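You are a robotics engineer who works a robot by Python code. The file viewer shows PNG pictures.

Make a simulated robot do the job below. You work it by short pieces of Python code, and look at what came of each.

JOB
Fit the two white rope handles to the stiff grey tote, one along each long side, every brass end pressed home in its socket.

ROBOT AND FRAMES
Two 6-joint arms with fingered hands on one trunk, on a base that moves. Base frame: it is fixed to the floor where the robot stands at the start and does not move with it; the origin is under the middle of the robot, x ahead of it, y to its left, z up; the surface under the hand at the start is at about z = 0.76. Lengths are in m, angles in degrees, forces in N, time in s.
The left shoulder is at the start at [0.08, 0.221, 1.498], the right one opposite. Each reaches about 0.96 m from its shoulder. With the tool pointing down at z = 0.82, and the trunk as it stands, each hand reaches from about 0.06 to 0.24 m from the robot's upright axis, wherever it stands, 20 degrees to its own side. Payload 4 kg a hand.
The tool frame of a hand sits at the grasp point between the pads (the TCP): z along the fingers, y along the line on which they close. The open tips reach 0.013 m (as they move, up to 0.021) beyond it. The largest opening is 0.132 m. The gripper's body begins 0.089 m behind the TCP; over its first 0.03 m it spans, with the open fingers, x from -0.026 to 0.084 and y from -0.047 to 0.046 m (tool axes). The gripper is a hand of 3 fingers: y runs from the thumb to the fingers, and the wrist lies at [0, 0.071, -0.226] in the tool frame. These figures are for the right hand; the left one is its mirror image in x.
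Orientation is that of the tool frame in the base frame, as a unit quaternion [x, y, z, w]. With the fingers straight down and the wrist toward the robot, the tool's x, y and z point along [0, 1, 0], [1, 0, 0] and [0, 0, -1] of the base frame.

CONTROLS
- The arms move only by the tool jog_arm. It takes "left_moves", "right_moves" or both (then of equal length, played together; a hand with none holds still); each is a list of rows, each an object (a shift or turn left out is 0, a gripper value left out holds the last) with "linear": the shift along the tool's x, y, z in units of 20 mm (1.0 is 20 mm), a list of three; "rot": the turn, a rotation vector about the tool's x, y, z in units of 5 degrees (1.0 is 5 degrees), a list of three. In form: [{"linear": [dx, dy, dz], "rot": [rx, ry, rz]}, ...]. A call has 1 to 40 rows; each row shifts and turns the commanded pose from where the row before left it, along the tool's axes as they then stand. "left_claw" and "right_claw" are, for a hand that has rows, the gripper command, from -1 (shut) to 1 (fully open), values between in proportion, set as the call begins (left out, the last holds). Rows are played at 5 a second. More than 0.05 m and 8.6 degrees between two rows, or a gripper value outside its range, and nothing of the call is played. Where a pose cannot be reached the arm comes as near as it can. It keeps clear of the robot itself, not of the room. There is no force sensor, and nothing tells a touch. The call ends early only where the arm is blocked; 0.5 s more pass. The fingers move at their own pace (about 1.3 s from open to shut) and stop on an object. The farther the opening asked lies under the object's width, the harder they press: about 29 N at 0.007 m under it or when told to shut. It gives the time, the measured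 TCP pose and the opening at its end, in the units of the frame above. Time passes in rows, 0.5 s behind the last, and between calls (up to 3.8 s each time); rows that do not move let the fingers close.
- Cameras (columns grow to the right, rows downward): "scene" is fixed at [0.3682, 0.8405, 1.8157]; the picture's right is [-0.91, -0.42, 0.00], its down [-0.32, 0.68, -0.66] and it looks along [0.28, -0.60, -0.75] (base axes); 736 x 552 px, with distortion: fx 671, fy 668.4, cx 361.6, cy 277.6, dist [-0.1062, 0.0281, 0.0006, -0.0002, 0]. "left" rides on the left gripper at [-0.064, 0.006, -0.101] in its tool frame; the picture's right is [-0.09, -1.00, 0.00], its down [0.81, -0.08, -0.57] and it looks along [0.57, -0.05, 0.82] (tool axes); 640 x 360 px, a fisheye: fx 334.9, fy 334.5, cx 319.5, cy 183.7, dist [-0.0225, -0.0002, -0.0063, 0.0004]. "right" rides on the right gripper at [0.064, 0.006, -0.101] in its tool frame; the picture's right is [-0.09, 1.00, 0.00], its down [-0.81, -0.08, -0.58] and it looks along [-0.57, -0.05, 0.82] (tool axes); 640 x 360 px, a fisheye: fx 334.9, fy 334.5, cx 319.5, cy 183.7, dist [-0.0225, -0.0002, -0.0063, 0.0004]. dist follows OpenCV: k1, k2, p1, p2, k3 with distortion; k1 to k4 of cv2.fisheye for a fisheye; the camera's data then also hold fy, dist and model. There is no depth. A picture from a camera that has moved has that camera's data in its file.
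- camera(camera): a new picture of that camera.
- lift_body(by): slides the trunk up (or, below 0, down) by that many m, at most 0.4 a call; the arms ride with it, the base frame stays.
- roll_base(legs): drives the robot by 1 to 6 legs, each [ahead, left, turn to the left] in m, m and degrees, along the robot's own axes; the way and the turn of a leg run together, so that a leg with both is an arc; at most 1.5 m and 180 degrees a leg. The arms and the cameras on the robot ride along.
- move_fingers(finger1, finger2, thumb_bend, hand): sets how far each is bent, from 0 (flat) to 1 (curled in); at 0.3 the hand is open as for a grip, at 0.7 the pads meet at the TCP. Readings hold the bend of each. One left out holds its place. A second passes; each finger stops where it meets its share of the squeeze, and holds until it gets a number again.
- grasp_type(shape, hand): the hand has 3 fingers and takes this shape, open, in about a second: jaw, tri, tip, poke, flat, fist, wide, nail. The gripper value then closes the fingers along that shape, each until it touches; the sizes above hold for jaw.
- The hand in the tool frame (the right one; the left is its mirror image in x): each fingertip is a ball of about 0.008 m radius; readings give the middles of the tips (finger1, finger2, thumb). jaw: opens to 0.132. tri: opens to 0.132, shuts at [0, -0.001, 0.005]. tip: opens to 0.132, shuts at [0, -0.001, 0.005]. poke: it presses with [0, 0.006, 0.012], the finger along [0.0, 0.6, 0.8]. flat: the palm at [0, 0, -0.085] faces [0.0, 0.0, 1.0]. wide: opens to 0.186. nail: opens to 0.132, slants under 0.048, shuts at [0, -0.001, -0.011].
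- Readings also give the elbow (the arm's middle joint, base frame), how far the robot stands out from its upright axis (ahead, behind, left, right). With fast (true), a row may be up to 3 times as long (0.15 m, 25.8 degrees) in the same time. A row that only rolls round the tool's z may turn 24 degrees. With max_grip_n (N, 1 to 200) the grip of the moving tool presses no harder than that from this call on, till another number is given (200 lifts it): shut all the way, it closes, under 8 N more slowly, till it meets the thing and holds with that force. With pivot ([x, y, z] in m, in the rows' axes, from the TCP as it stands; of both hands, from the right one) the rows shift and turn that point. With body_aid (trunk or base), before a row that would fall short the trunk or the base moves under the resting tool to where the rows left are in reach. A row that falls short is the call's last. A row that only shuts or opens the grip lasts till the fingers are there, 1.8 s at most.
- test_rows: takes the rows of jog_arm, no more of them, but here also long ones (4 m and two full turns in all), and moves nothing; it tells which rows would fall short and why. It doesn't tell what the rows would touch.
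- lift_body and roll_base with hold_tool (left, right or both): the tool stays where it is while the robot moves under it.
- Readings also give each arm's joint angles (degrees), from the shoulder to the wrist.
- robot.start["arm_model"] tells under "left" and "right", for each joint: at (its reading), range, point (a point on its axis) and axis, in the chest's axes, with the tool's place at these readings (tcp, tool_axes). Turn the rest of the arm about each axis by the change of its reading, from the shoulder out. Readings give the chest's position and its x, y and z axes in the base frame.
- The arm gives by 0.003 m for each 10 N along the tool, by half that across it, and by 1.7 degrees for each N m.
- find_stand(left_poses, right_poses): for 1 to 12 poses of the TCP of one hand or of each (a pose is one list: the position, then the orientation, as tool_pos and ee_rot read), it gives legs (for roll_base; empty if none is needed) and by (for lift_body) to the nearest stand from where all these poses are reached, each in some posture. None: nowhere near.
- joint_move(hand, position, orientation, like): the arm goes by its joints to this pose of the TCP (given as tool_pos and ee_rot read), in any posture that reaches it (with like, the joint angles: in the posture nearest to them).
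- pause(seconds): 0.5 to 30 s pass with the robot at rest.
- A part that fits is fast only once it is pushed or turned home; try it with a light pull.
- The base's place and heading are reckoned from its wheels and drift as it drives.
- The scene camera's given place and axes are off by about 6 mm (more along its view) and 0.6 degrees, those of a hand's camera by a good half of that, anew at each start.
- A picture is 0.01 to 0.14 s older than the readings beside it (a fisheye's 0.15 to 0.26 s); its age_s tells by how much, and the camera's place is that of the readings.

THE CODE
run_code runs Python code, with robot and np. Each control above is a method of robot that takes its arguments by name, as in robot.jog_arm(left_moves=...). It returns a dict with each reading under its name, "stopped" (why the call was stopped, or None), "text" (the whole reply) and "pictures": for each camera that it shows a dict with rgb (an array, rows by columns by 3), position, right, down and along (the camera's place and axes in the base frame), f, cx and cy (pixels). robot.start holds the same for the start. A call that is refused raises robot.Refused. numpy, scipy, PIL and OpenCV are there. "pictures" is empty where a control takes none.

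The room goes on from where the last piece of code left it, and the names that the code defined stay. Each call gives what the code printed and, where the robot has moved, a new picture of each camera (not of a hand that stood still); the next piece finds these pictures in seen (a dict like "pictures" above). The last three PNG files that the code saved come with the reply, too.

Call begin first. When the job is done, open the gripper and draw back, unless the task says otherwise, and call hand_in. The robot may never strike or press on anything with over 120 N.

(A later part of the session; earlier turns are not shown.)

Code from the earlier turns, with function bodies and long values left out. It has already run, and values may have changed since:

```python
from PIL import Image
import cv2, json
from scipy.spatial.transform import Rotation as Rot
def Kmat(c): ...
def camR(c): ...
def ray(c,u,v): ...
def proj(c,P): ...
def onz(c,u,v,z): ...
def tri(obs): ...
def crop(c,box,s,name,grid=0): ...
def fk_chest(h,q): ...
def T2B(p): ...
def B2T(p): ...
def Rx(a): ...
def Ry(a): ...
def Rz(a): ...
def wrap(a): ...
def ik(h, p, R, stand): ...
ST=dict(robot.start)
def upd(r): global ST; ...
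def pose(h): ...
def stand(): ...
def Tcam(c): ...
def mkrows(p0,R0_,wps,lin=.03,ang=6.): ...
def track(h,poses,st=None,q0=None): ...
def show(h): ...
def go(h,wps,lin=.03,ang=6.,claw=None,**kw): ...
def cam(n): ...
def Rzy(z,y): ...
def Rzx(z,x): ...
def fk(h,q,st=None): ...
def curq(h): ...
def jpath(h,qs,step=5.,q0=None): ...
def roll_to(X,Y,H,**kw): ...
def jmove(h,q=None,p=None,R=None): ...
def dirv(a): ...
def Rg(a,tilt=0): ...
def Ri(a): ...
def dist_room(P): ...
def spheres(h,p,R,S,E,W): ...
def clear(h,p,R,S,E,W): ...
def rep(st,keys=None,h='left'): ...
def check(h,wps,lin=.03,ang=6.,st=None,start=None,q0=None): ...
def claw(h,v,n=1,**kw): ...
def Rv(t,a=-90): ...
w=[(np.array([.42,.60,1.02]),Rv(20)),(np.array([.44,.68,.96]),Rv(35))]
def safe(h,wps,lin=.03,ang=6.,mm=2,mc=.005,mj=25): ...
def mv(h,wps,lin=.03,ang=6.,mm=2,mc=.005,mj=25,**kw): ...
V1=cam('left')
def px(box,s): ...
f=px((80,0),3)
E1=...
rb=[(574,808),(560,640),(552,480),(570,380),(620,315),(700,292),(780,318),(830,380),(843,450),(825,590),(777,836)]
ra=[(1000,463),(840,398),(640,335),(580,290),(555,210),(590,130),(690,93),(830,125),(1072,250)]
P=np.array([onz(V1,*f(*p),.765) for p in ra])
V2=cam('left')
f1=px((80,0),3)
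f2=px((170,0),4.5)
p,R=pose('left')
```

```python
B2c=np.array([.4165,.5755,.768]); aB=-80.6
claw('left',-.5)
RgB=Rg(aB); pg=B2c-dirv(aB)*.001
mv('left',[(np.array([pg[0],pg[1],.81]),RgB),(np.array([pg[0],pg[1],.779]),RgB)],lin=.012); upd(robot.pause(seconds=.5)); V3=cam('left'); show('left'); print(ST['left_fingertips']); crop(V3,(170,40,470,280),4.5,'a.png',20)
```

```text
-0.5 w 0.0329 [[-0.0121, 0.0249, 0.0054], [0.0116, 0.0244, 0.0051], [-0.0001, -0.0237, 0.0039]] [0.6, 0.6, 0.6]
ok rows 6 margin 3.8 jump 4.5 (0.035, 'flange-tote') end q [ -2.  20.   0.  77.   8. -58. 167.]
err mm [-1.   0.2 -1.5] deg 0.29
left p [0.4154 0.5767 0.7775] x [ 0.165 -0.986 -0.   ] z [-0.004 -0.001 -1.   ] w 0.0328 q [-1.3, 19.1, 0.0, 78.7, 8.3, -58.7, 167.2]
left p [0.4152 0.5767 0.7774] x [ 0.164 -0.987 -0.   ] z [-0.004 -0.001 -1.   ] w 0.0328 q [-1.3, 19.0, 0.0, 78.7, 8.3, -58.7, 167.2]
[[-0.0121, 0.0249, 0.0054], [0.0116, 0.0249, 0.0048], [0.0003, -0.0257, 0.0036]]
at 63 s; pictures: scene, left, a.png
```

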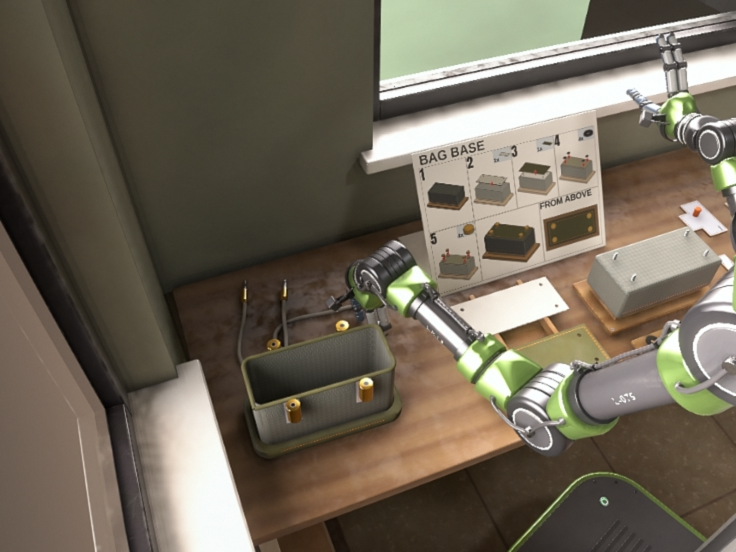

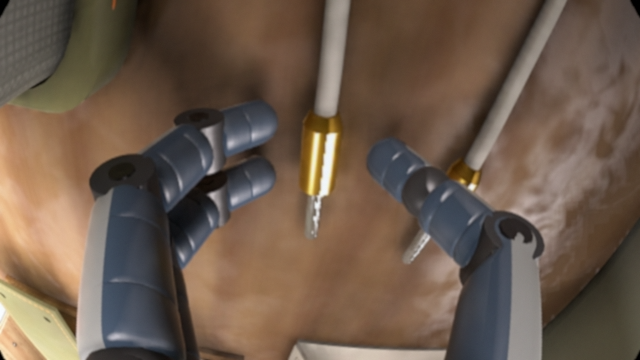

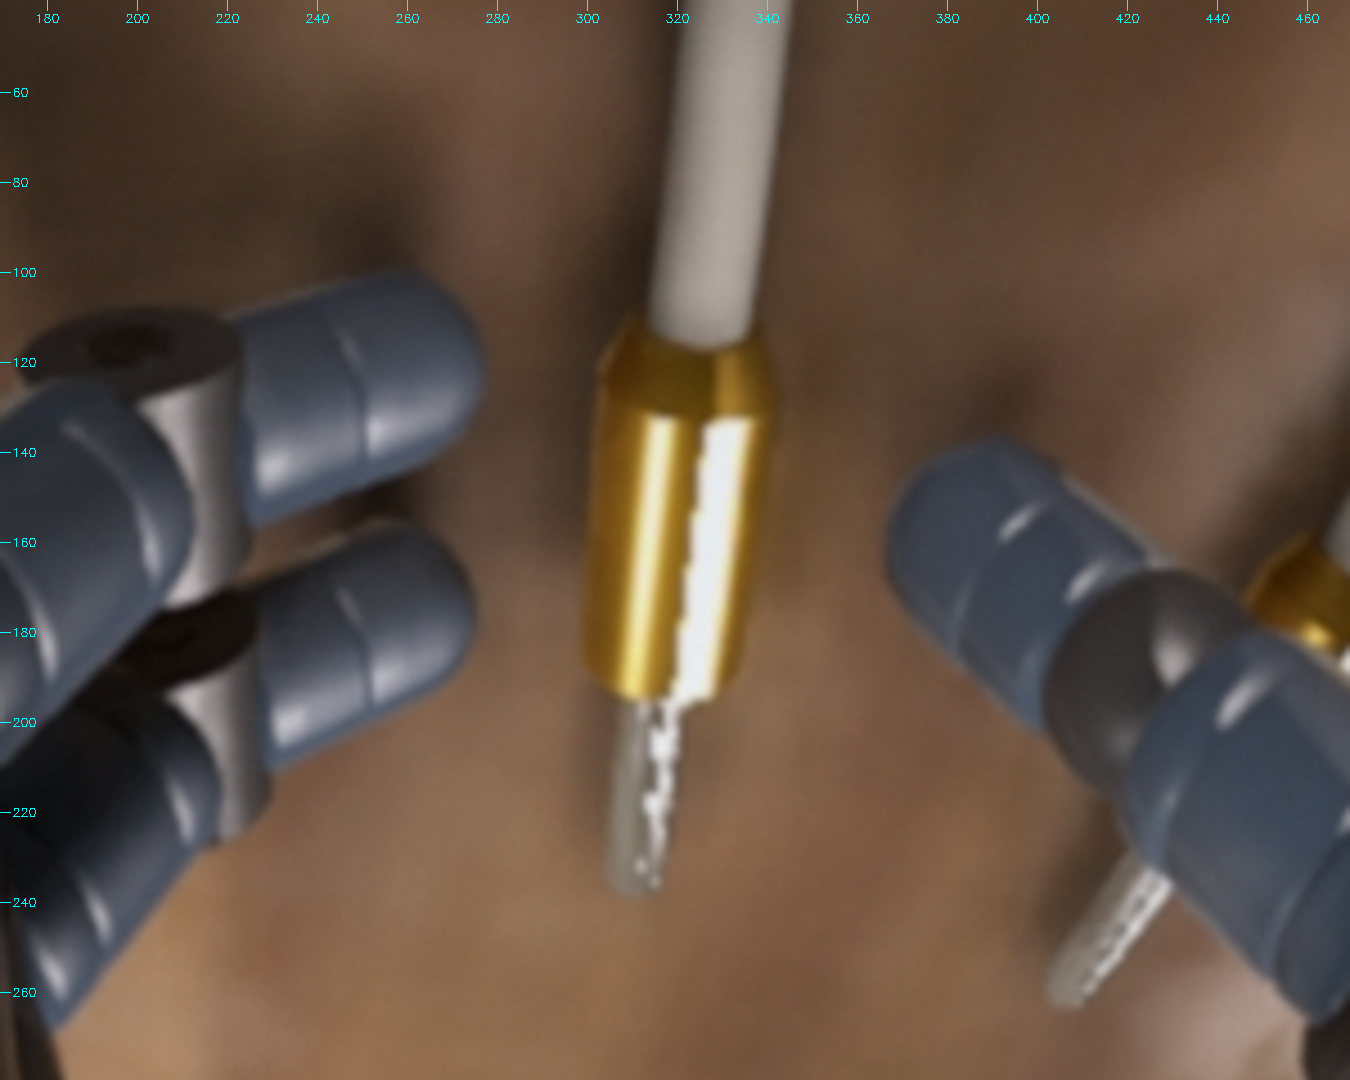

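```python
f3=px((170,40),4.5)
def tool(P,h='left'):
    p,R=pose(h); return R.T@(np.array(P)-p)*1000
print('tip',tri([(V1,*f1(598,978)),(V2,*f2(608,930)),(V3,*f3(633,880))]))
print('bot',tri([(V1,*f1(585,901)),(V2,*f2(594,757)),(V3,*f3(662,662))]))
for n,q in dict(top=(700,325),cone=(689,378),bot=(662,662),tip=(633,885),edgeL=(592,520),edgeR=(763,535)).items(): print(n,tool(onz(V3,*f3(*q),.768)))
def step(h,d,**kw):  # shift of the commanded pose, table frame
    p,R=pose(h); d=np.array(d,float); n=max(1,int(np.ceil(np.linalg.norm(d)/kw.pop('lin',.01)-1e-6)))
    r=upd(robot.jog_arm(**{h+'_moves':[{'linear':(R.T@d/n/.02).tolist()}]*n},**kw)); p1,R1=pose(h)
    print('moved',np.round((p1-p)*1000,1),'now',p1,'rot',np.round(np.degrees(Rot.from_matrix(R.T@R1).as_rotvec()),2),'w',ST[h+'_grip_width'],ST[h+'_fingertips']); return r
step('left',dirv(aB)*.0025+[0,0,-.002])
step('left',[0,0,-.0015]);
```

```text
tip (array([0.4229, 0.5292, 0.7644]), [array([-0.3,  0.5]), array([-1.2, -0.2]), array([ 2.4, -0.4])])
bot (array([0.4184, 0.5574, 0.764 ]), [array([0.7, 0.3]), array([-2.5,  0.3]), array([ 1.9, -0.8])])
top [-16.2553   0.8662   9.4051]
cone [-11.4707   1.2797   9.4066]
bot [17.1258  0.9279  9.403 ]
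tip [45.7101  1.399   9.4032]
edgeL [2.719  8.2534 9.4368]
edgeR [ 2.7971 -6.5561  9.3706]
moved [-0.9 -3.1 -2.1] now [0.4143 0.5735 0.7753] rot [ 0.   0.  -0.1] w 0.0328 [[-0.0121, 0.0249, 0.0054], [0.0116, 0.0249, 0.0048], [0.0003, -0.0257, 0.0036]]
moved [ 0.3 -0.1 -0.1] now [0.4146 0.5734 0.7752] rot [-0.  -0.   0.1] w 0.0328 [[-0.0121, 0.0249, 0.0054], [0.0116, 0.0249, 0.0048], [0.0003, -0.0257, 0.0036]]
at 64 s; pictures: scene
```

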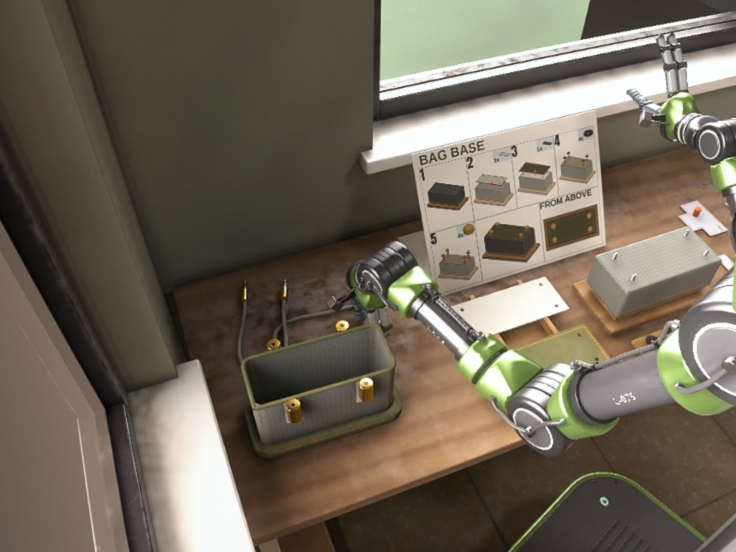

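```python
step('left',[0,0,-.0015]); upd(robot.pause(seconds=.5)); show('left'); V4=cam('left'); crop(V4,(170,40,470,280),4.5,'a.png',20); print(ST['left_fingertips'])
```

```text
moved [0.6 0.9 0.4] now [0.4152 0.5743 0.7756] rot [ 0.1   0.05 -0.1 ] w 0.0328 [[-0.0121, 0.0249, 0.0054], [0.0116, 0.0249, 0.0048], [0.0006, -0.0264, 0.0037]]
left p [0.4151 0.5742 0.7757] x [ 0.166 -0.986  0.002] z [-0.005 -0.003 -1.   ] w 0.0329 q [-1.6, 18.9, 0.0, 78.4, 8.2, -58.0, 167.4]
[[-0.0121, 0.0249, 0.0054], [0.0116, 0.0249, 0.0048], [0.0006, -0.0264, 0.0037]]
at 65 s; pictures: scene, a.png
```

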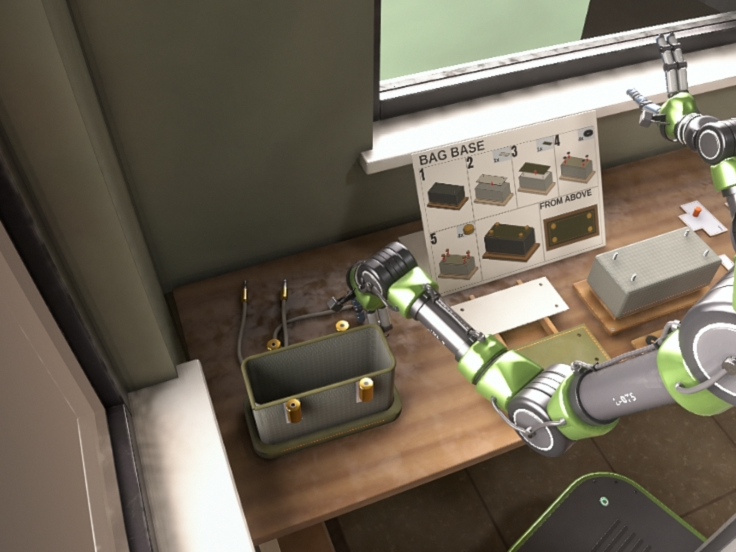

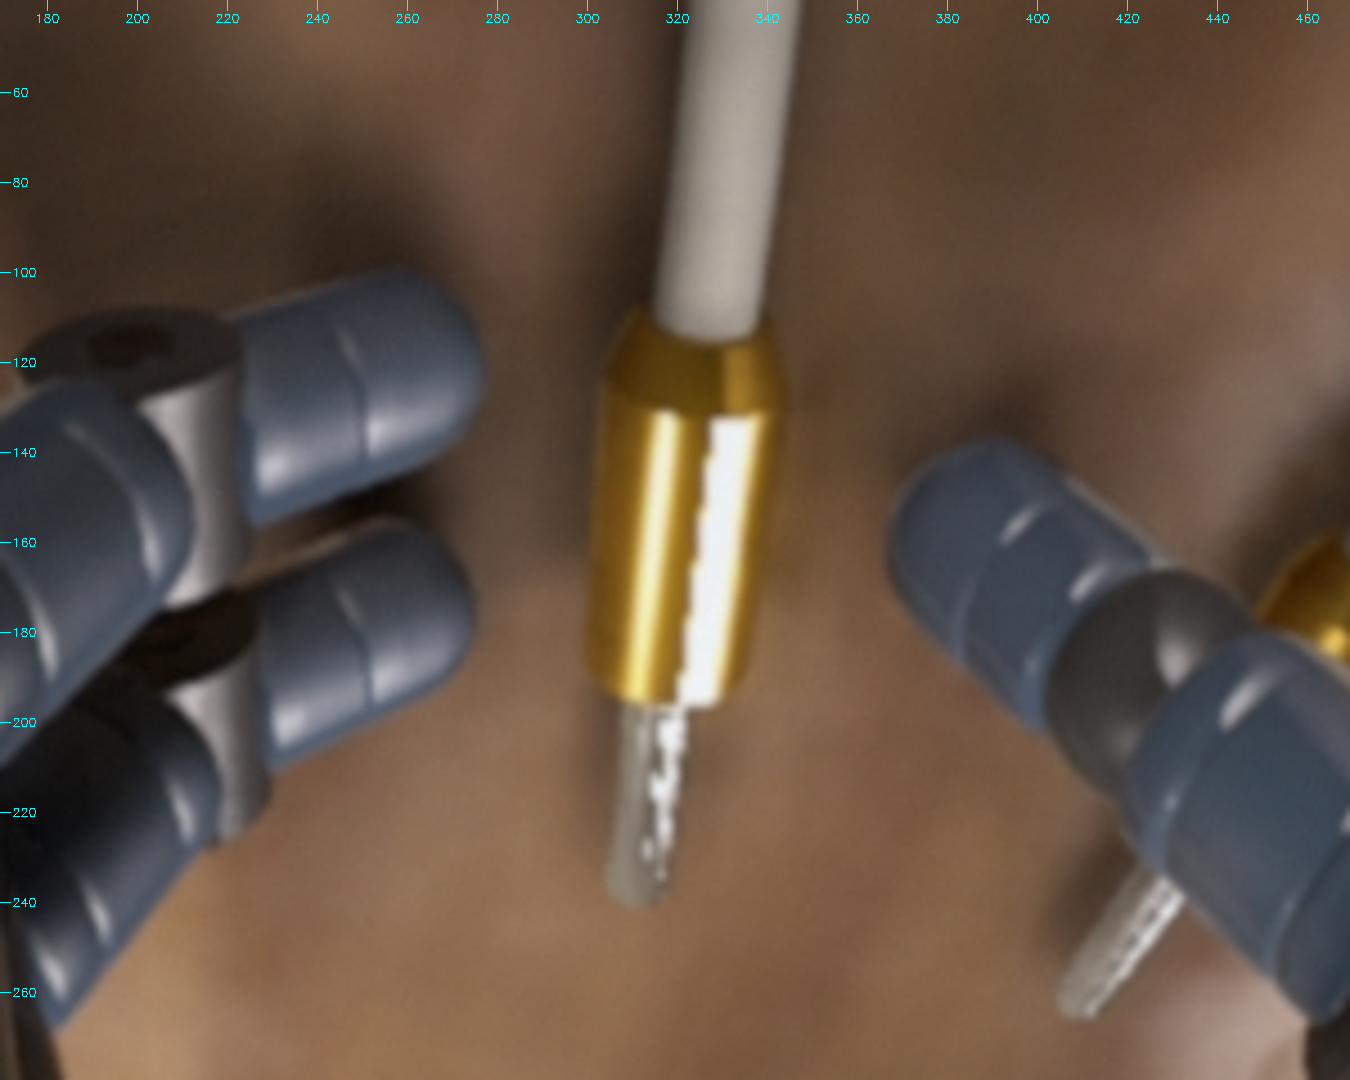

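```python
step('left',[0,0,.0032]); step('left',dirv(aB)*.0012)
claw('left',-1,max_grip_n=7); upd(robot.pause(seconds=.5)); show('left'); print(ST['left_fingertips']); V5=cam('left'); crop(V5,(170,40,470,280),4.5,'a.png',20)
```

```text
moved [ 1.3 -1.5  1.5] now [0.4164 0.5727 0.7772] rot [0. 0. 0.] w 0.0329 [[-0.0121, 0.0249, 0.0054], [0.0116, 0.0249, 0.0048], [0.0006, -0.0264, 0.0037]]
moved [-1.6  0.6  0. ] now [0.4149 0.5733 0.7772] rot [0. 0. 0.] w 0.0329 [[-0.0121, 0.0249, 0.0054], [0.0116, 0.0249, 0.0048], [0.0006, -0.0264, 0.0037]]
-1 w 0.0106 [[-0.0119, 0.013, 0.0047], [0.0115, 0.0133, 0.0046], [-0.0003, -0.0125, 0.0043]] [0.67, 0.67, 0.67]
left p [0.4149 0.5733 0.7771] x [ 0.166 -0.986  0.002] z [-0.005 -0.003 -1.   ] w 0.0107 q [-1.7, 19.0, 0.0, 78.6, 8.0, -58.5, 167.6]
[[-0.0119, 0.013, 0.0047], [0.0115, 0.0133, 0.0046], [-0.0003, -0.0125, 0.0043]]
at 68 s; pictures: scene, left, a.png
```

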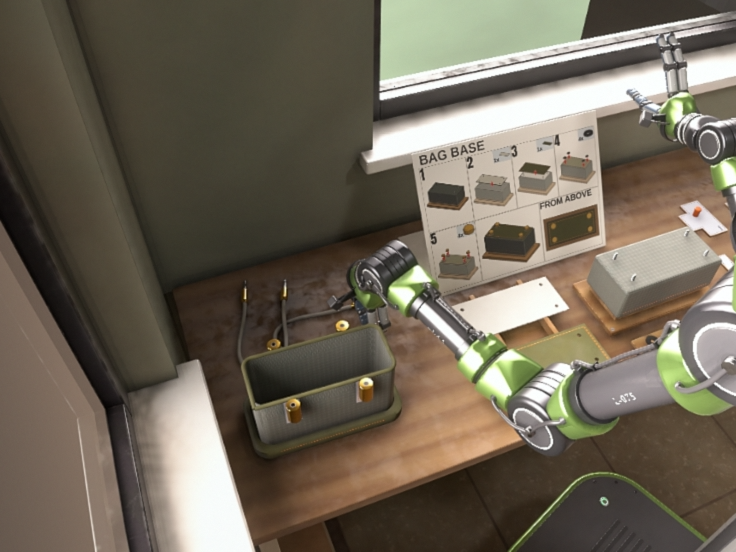

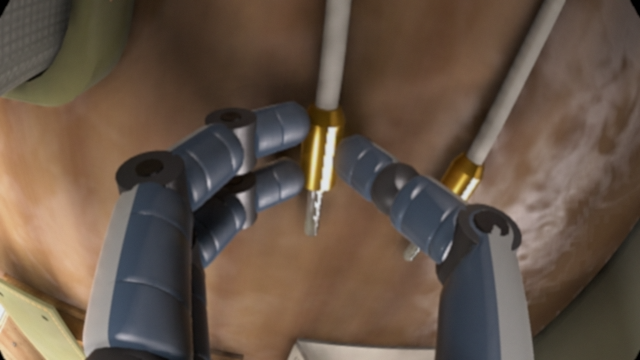

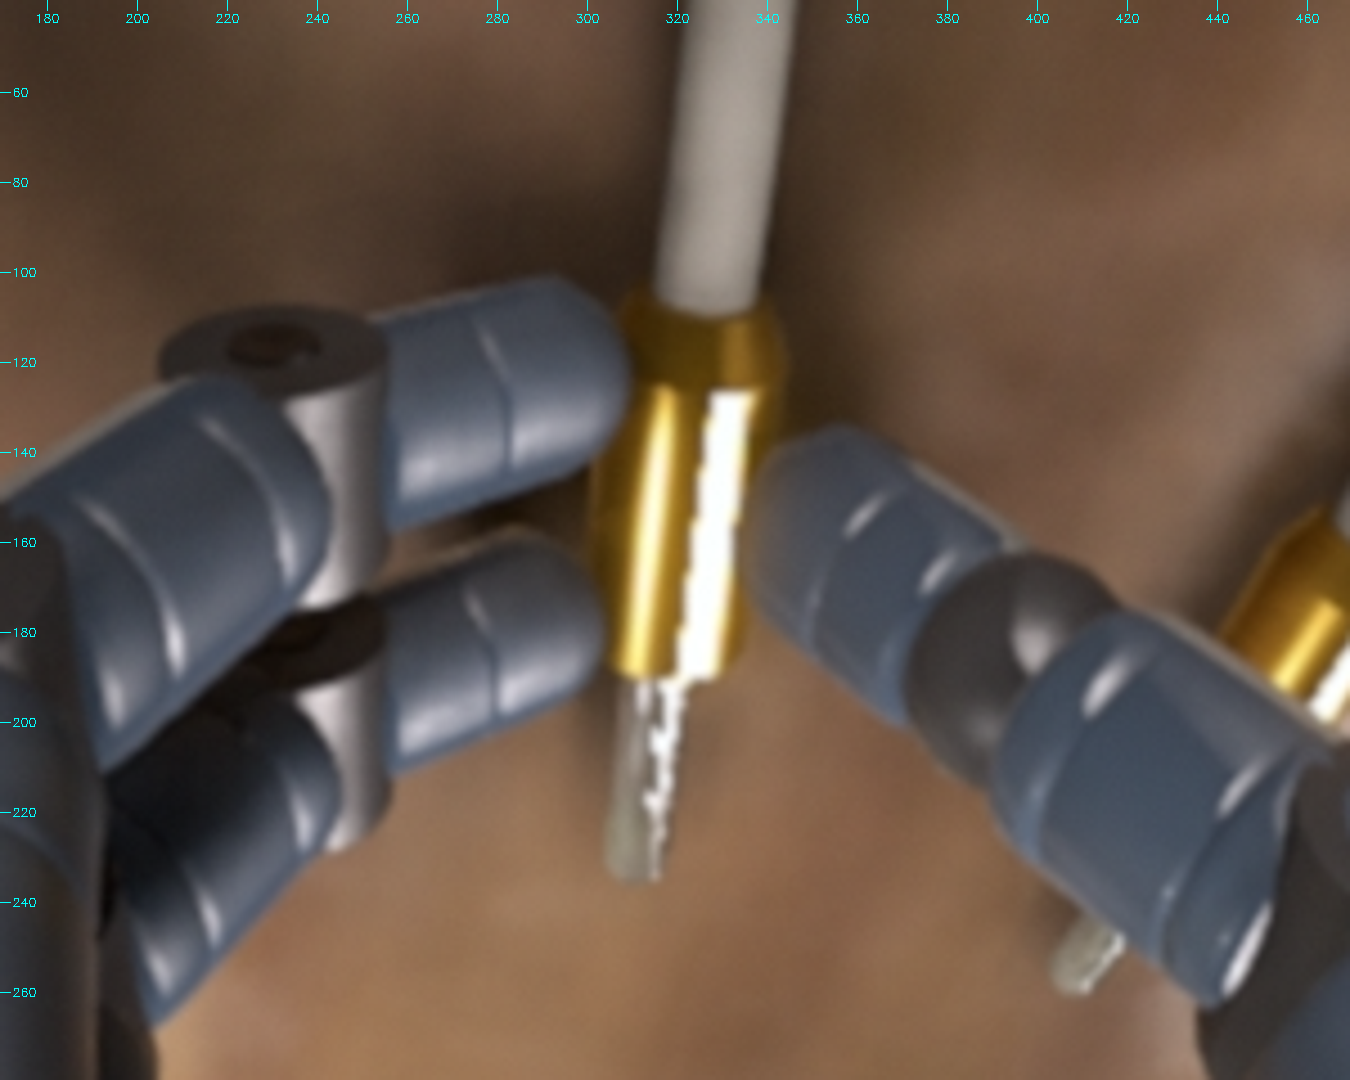

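```python
claw('left',-.5)
mv('left',[(np.array([.416,.574,.80]),RgB),(np.array([.44,.57,.83]),RgB)],lin=.02)
upd(robot.grasp_type(shape='nail',hand='left')); claw('left',-.57)
pg=np.array([.4155,.5735,0])
mv('left',[(pg+[0,0,.80],RgB),(pg+[0,0,.765],RgB)],lin=.012); upd(robot.pause(seconds=.5)); V6=cam('left'); crop(V6,(170,60,470,300),4.5,'a.png',20); print(ST['left_fingertips'])
```

```text
-0.5 w 0.032 [[-0.0119, 0.0244, 0.0051], [0.012, 0.0247, 0.0048], [0.0, -0.0247, 0.004]] [0.6, 0.6, 0.6]
NOT OK rows 4 margin 2.0 jump 2.0 (0.041, 'flange-tote') end q [ -3.  24.   0.  80.   7. -64. 170.]
Traceback (most recent call last):
  File "code23", line 3, in <module>
    mv('left',[(np.array([.416,.574,.80]),RgB),(np.array([.44,.57,.83]),RgB)],lin=.02)
    ~~^^^^^^^^^^^^^^^^^^^^^^^^^^^^^^^^^^^^^^^^^^^^^^^^^^^^^^^^^^^^^^^^^^^^^^^^^^^^^^^^
  File "code16", line 10, in mv
    raise RuntimeError('not moved')
RuntimeError: not moved
at 69 s; pictures: scene, left
```

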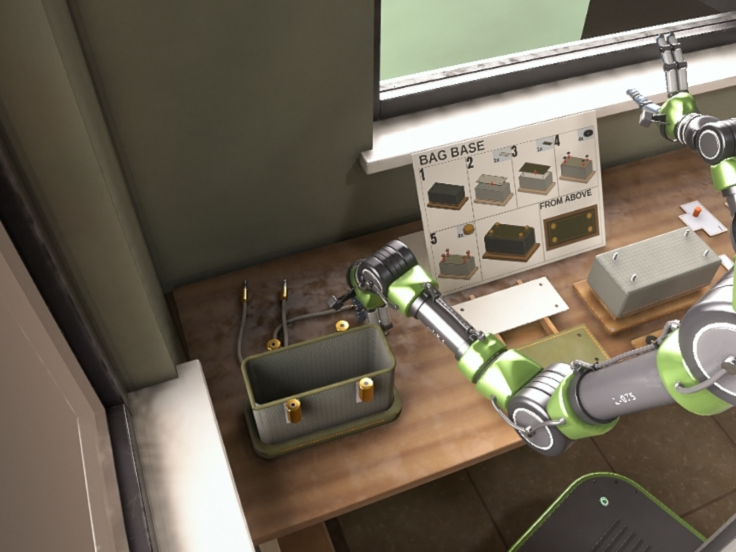

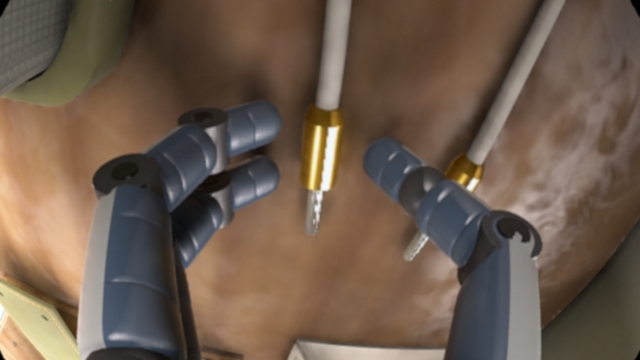

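```python
mv('left',[(np.array([.416,.574,.80]),RgB),(np.array([.44,.57,.83]),Rg(-87))],lin=.02)
upd(robot.grasp_type(shape='nail',hand='left')); claw('left',-.57)
pg=np.array([.4155,.5735,0])
mv('left',[(pg+[0,0,.80],RgB),(pg+[0,0,.765],RgB)],lin=.012); upd(robot.pause(seconds=.5)); V6=cam('left'); crop(V6,(170,60,470,300),4.5,'a.png',20); print(ST['left_fingertips'])
```

```text
ok rows 4 margin 3.8 jump 3.0 (0.041, 'flange-tote') end q [ -2.  24.   0.  80.  12. -65. 162.]
err mm [-0.2 -0.6  0.4] deg 0.12
left p [0.4398 0.5694 0.8304] x [ 0.053 -0.999 -0.002] z [ 0.001  0.002 -1.   ] w 0.0327 q [-2.1, 23.3, 0.0, 81.0, 11.6, -65.7, 162.1]
-0.57 w 0.0278 [[-0.0117, 0.0198, -0.0111], [0.0124, 0.0208, -0.0104], [-0.0003, -0.0214, -0.0131]] [0.67, 0.67, 0.48]
ok rows 7 margin 3.8 jump 1.9 (0.027, 'wrist-tote') end q [ -2.  20.   0.  76.   8. -56. 167.]
err mm [ 0.3 -1.  -0.6] deg 0.37
left p [0.4158 0.5725 0.7644] x [ 0.158 -0.987  0.004] z [-0.001 -0.004 -1.   ] w 0.0277 q [-1.6, 18.8, 0.0, 76.6, 8.7, -56.1, 166.6]
[[-0.0125, 0.0224, -0.0091], [0.0112, 0.0223, -0.0098], [0.0001, -0.023, -0.0123]]
at 76 s; pictures: scene, left, a.png
```

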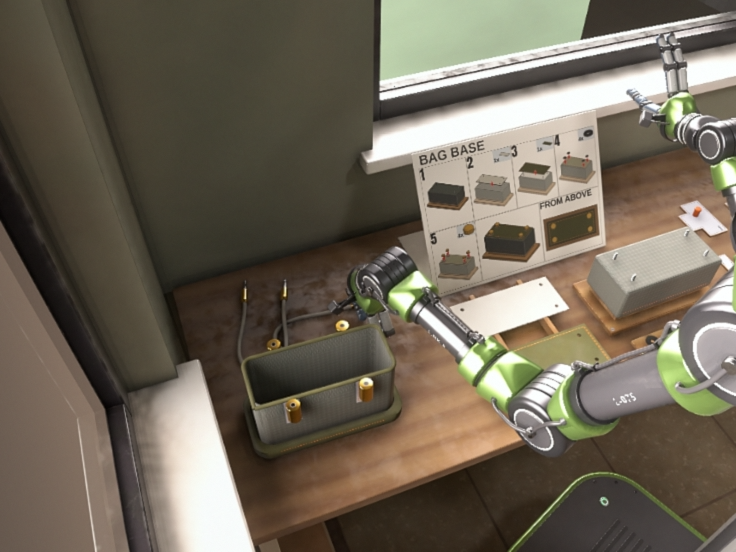

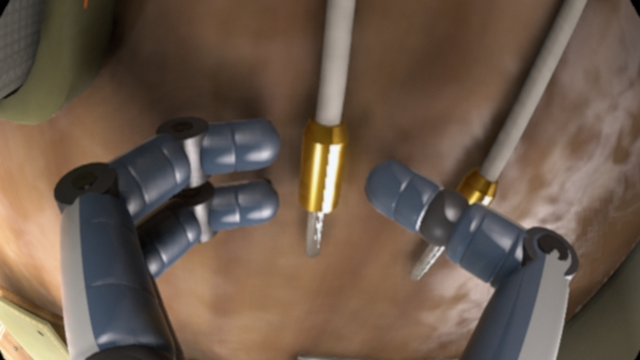

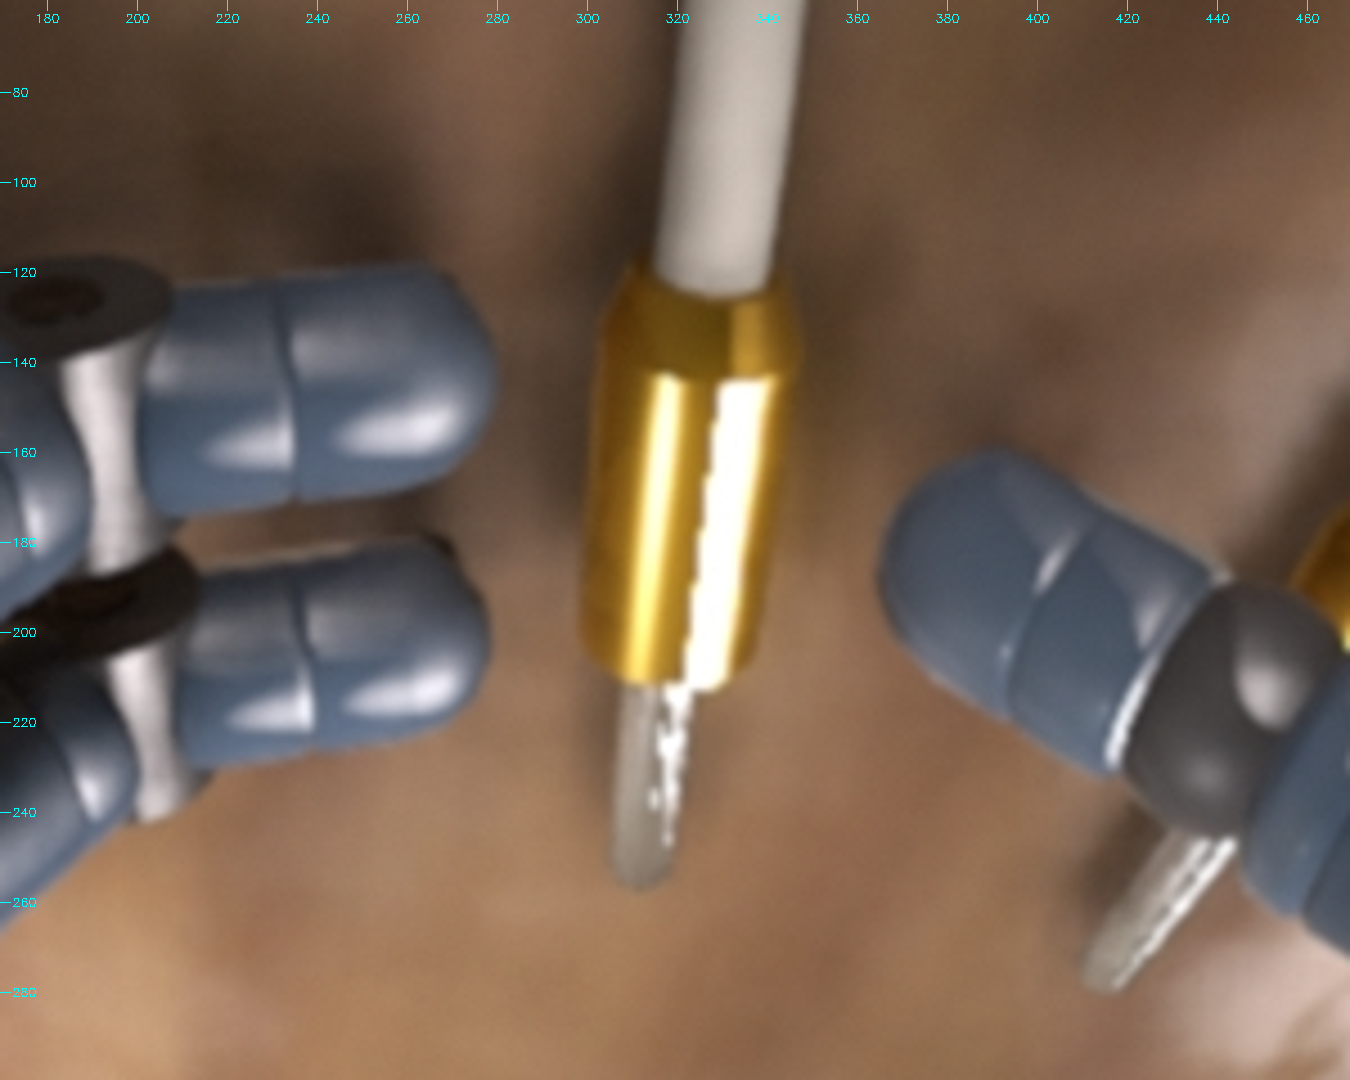

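```python
step('left',[0,0,-.003]); step('left',[0,0,-.002]); step('left',[0,0,-.0015]); upd(robot.pause(seconds=.5)); V6=cam('left'); crop(V6,(170,60,470,300),4.5,'a.png',20); print(ST['left_fingertips'])
```

```text
moved [-1.2 -0.6 -2.8] now [0.4146 0.5721 0.7616] rot [0. 0. 0.] w 0.0277 [[-0.0125, 0.0224, -0.0091], [0.0112, 0.0223, -0.0098], [0.0001, -0.023, -0.0123]]
moved [ 2.3 -0.8 -2. ] now [0.4169 0.5713 0.7596] rot [0.1  0.05 0.  ] w 0.0277 [[-0.0125, 0.0224, -0.0091], [0.0112, 0.0223, -0.0098], [0.0001, -0.023, -0.0123]]
moved [ 0.4  1.3 -1. ] now [0.4173 0.5726 0.7586] rot [0. 0. 0.] w 0.0277 [[-0.0125, 0.0224, -0.0091], [0.0112, 0.0223, -0.0098], [0.0001, -0.023, -0.0123]]
[[-0.0125, 0.0224, -0.0091], [0.0112, 0.0223, -0.0098], [0.0001, -0.023, -0.0123]]
at 78 s; pictures: scene, left, a.png
```

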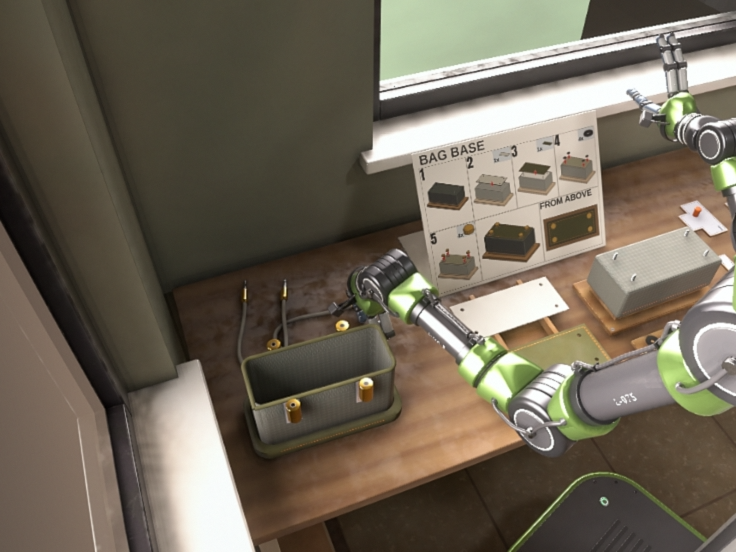

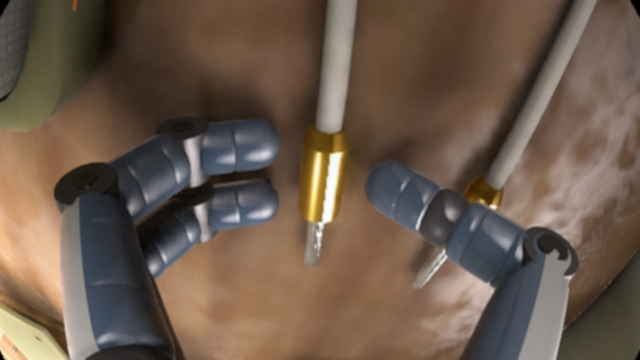

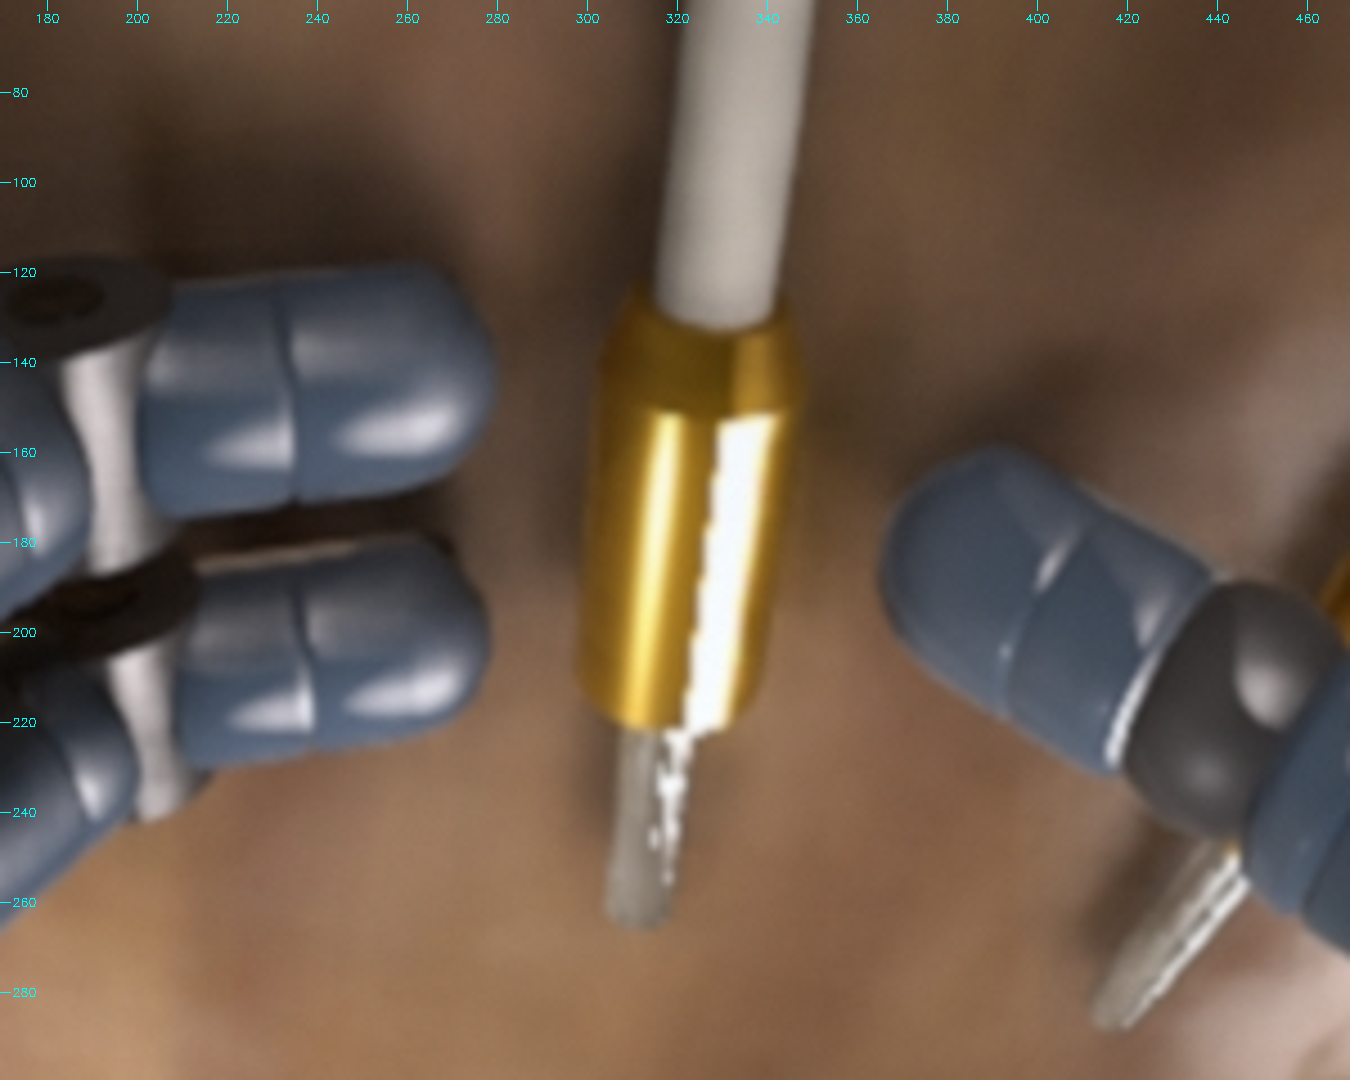

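```python
def shift(c0,c1,box):
    g=lambda c:cv2.cvtColor(c['rgb'],cv2.COLOR_RGB2GRAY).astype(np.float32)
    a=g(c0)[box[1]:box[3],box[0]:box[2]];m=25
    b=g(c1)[max(0,box[1]-m):box[3]+m,max(0,box[0]-m):box[2]+m]
    s=cv2.matchTemplate(b,a,cv2.TM_CCOEFF_NORMED); j,i=np.unravel_index(s.argmax(),s.shape)
    def sub(l,c,r): return .5*(l-r)/(l-2*c+r) if (l-2*c+r)!=0 else 0
    di=sub(s[j,i-1],s[j,i],s[j,i+1]) if 0<i<s.shape[1]-1 else 0; dj=sub(s[j-1,i],s[j,i],s[j+1,i]) if 0<j<s.shape[0]-1 else 0
    return np.round([i+di+max(0,box[0]-m)-box[0],j+dj+max(0,box[1]-m)-box[1],s.max()],2)
prev=V6
for i in range(2):
    step('left',[0,0,-.0015]); upd(robot.pause(seconds=.5)); c=cam('left'); print(shift(prev,c,(295,115,352,230))); prev=c
```

```text
moved [ 0.1 -0.  -0.2] now [0.4171 0.5724 0.7587] rot [0.1  0.05 0.  ] w 0.0276 [[-0.0125, 0.0224, -0.0091], [0.0112, 0.0223, -0.0098], [0.0001, -0.023, -0.0123]]
[-0.09  0.08  1.  ]
moved [ 0.3  0.1 -0.3] now [0.4175 0.5725 0.7582] rot [ 0.05 -0.1   0.  ] w 0.0277 [[-0.0125, 0.0224, -0.0091], [0.0112, 0.0223, -0.0098], [0.0001, -0.023, -0.0123]]
[-1.16  0.32  0.99]
at 80 s; pictures: scene
```

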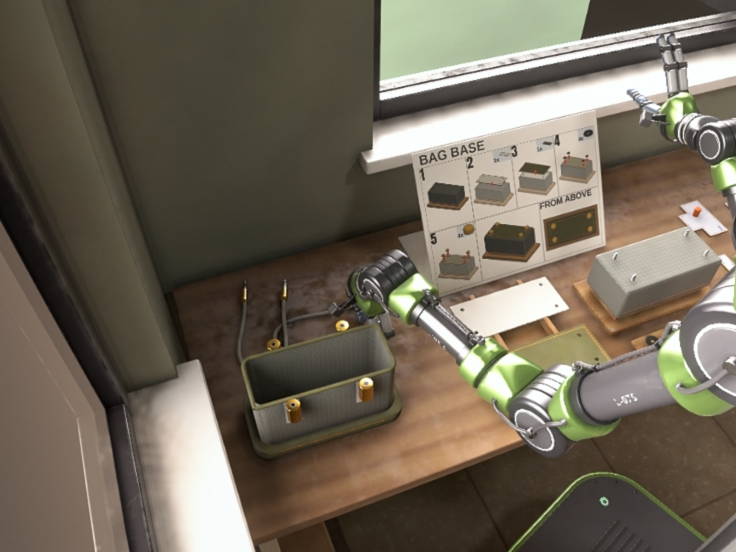

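```python
step('left',[0,0,.0045]); step('left',dirv(aB)*.0013); step('left',[0,0,-.002])
claw('left',-1,max_grip_n=5); upd(robot.pause(seconds=.5)); Va=cam('left')
step('left',[0,0,.016],lin=.008); upd(robot.pause(seconds=.5)); Vb=cam('left')
def crops(cs,box,s,name):
    Image.fromarray(np.hstack([np.array(Image.fromarray(c['rgb']).crop(box).resize((int((box[2]-box[0])*s),int((box[3]-box[1])*s)),Image.BICUBIC)) for c in cs])).save(name)
crops([Va,Vb],(240,90,400,290),4.5,'a.png')
```

```text
moved [-1.7 -0.1  0.3] now [0.416  0.5724 0.7587] rot [-0.31  0.1  -0.  ] w 0.0275 [[-0.0125, 0.0224, -0.0091], [0.0112, 0.0223, -0.0098], [0.0001, -0.023, -0.0123]]
moved [-0.4 -1.1  0.6] now [0.4155 0.5713 0.7593] rot [0. 0. 0.] w 0.0276 [[-0.0125, 0.0224, -0.0091], [0.0112, 0.0223, -0.0098], [0.0001, -0.0243, -0.0109]]
moved [ 0.1 -0.6 -0.8] now [0.4156 0.5706 0.7585] rot [ 0.15 -0.05  0.  ] w 0.0281 [[-0.0125, 0.0224, -0.0091], [0.0112, 0.0223, -0.0098], [-0.0001, -0.0244, -0.0118]]
-1 w 0.0116 [[-0.0122, 0.0132, -0.0112], [0.0118, 0.0134, -0.0112], [-0.0004, -0.015, -0.0131]] [0.72, 0.72, 0.52]
moved [-1.1 -0.5 14.1] now [0.4157 0.5697 0.7718] rot [-0.26 -0.   -0.  ] w 0.0114 [[-0.0122, 0.0132, -0.0112], [0.0118, 0.0134, -0.0112], [-0.0003, -0.0149, -0.0119]]
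at 85 s; pictures: scene, left, a.png
```

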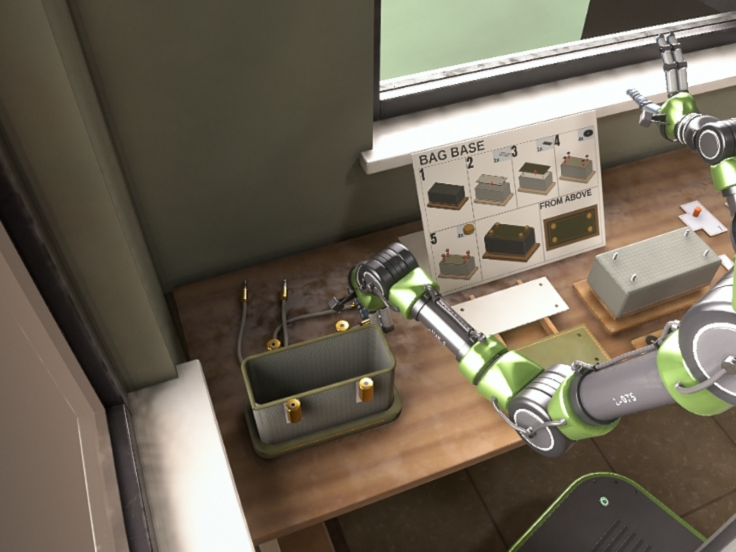

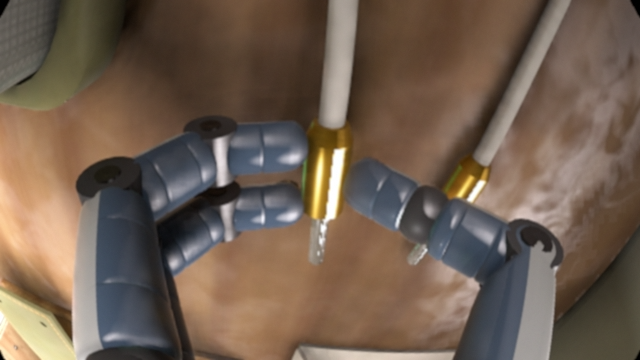

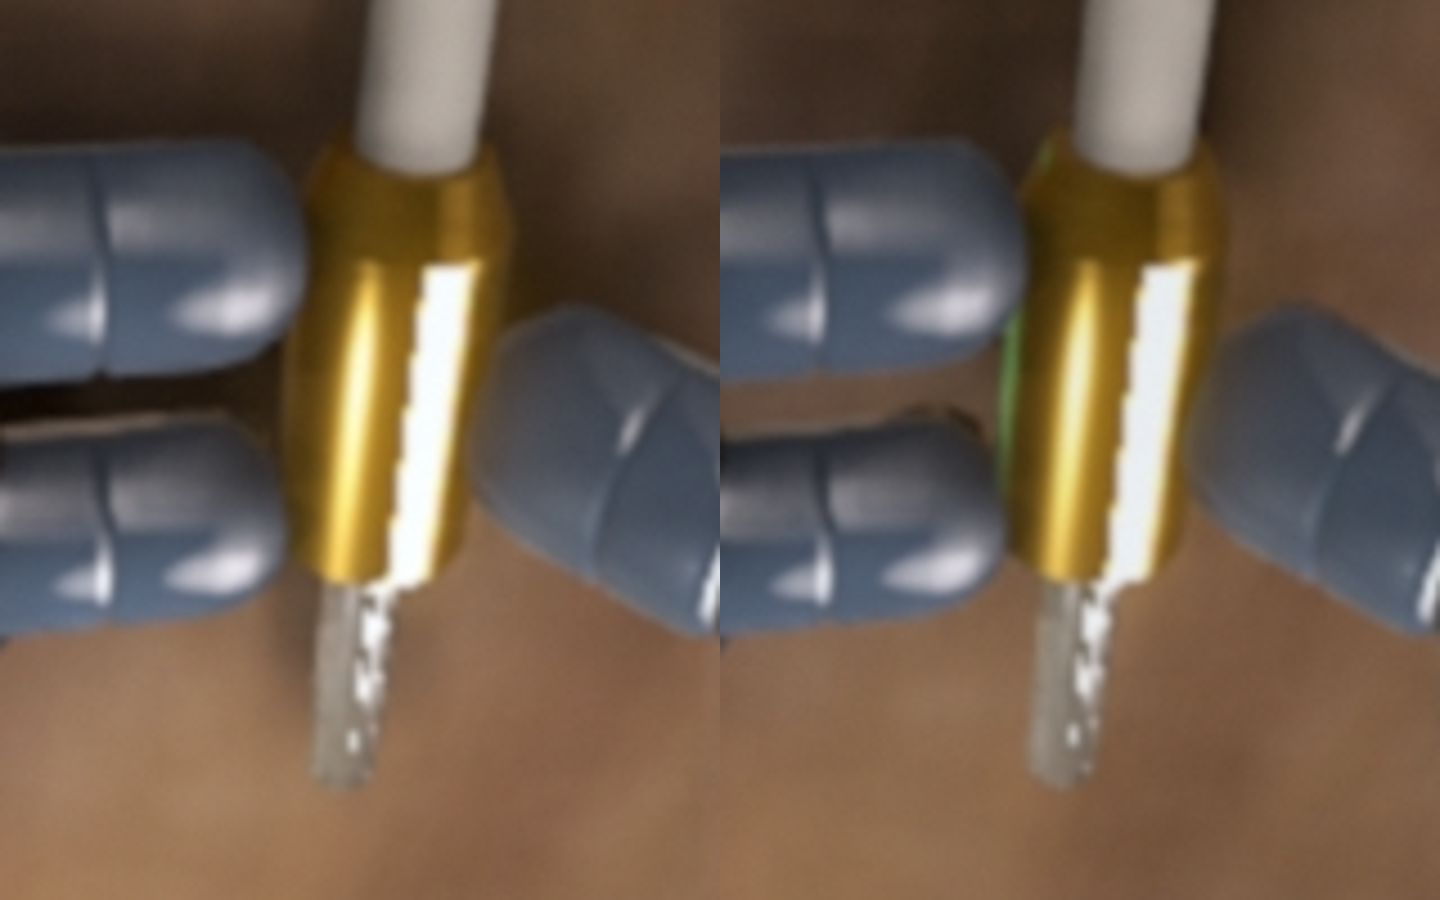

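```python
cs=[Vb]
for g in (10,16):
    claw('left',-1,n=3,max_grip_n=g); upd(robot.pause(seconds=1.5)); cs.append(cam('left')); print(ST['left_grip_width'],ST['left_fingertips'],shift(Vb,cs[-1],(305,115,345,270)))
crops(cs,(260,90,390,290),4,'a.png')
```

```text
-1 w 0.011 [[-0.012, 0.011, -0.0112], [0.0121, 0.0118, -0.0112], [-0.0003, -0.0145, -0.0127]] [0.72, 0.73, 0.53]
0.0109 [[-0.0114, 0.0123, -0.0112], [0.0121, 0.0118, -0.0112], [-0.0003, -0.0145, -0.0127]] [-0.03 -0.1   0.99]
-1 w 0.0108 [[-0.0122, 0.0127, -0.0109], [0.0121, 0.0118, -0.0112], [0.0008, -0.0129, -0.0135]] [0.73, 0.73, 0.53]
0.0108 [[-0.0122, 0.0127, -0.0109], [0.0121, 0.0118, -0.0112], [0.0008, -0.0129, -0.0135]] [-0.75  1.28  0.98]
at 89 s; pictures: scene, a.png
```

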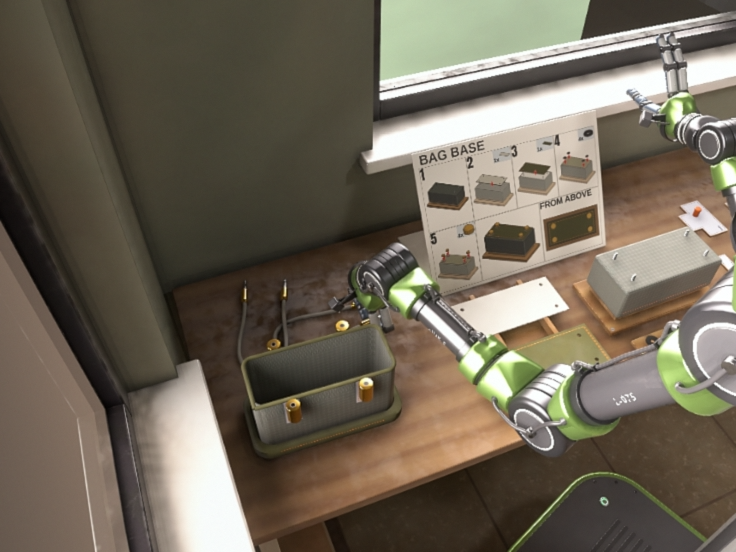

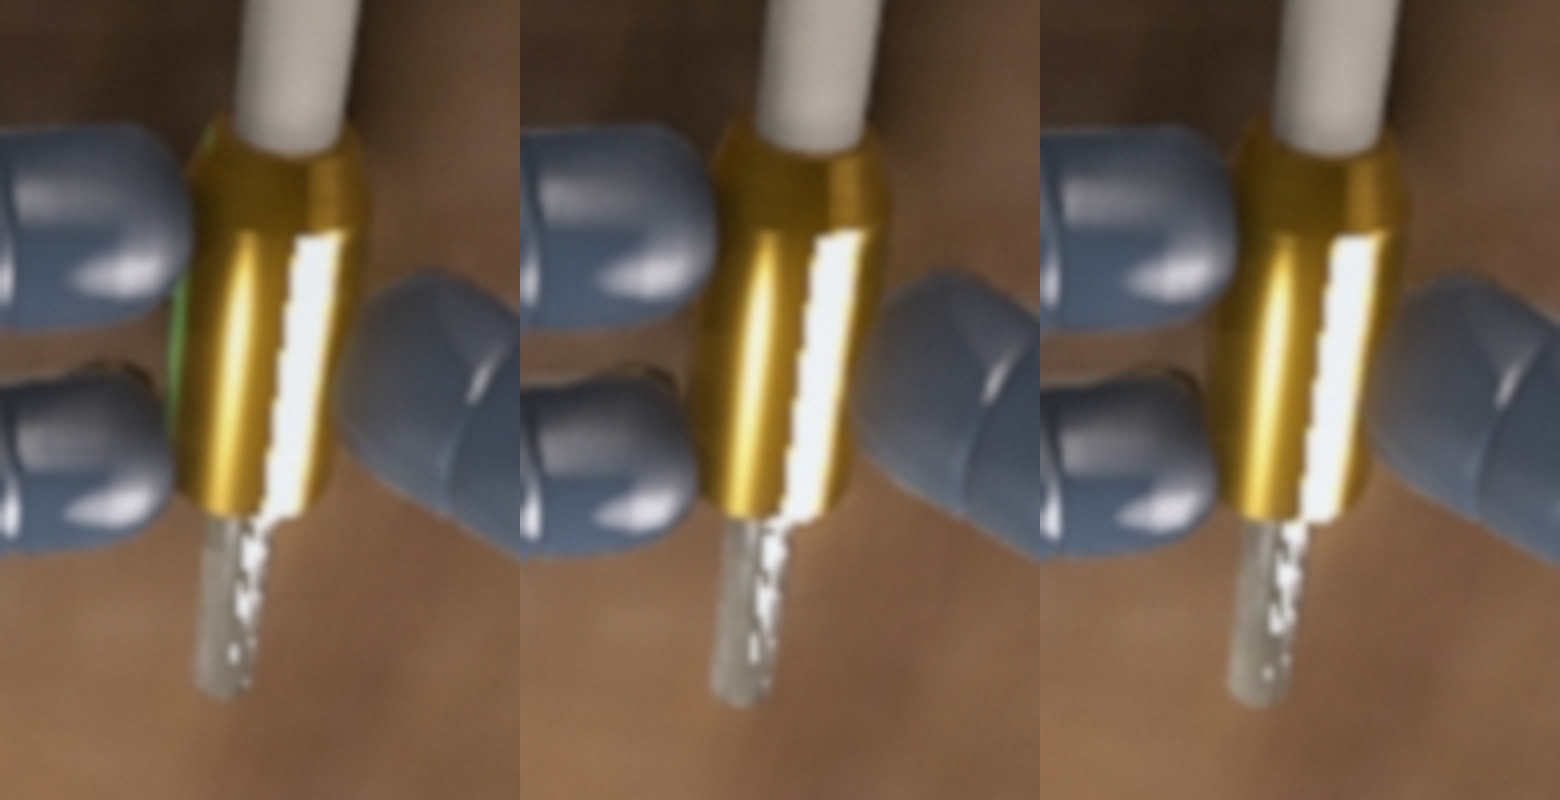

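```python
mv('left',[(np.array([.42,.585,.82]),Rg(-84)),(np.array([.44,.66,.93]),Rg(-90))],lin=.015); upd(robot.pause(seconds=.5)); c=cam('scene'); crop(c,(210,220,430,420),5,'a.png')
```

```text
ok rows 13 margin 5.7 jump 1.9 (0.039, 'flange-tote') end q [  7.  34.   0.  80.  18. -78. 154.]
err mm [-0.9  2.4  1.8] deg 0.29
left p [0.4391 0.6624 0.9318] x [ 0.003 -1.     0.004] z [ 0.    -0.004 -1.   ] w 0.0107 q [7.2, 33.3, 0.0, 82.0, 18.5, -79.5, 153.9]
at 93 s; pictures: scene, left, a.png
```

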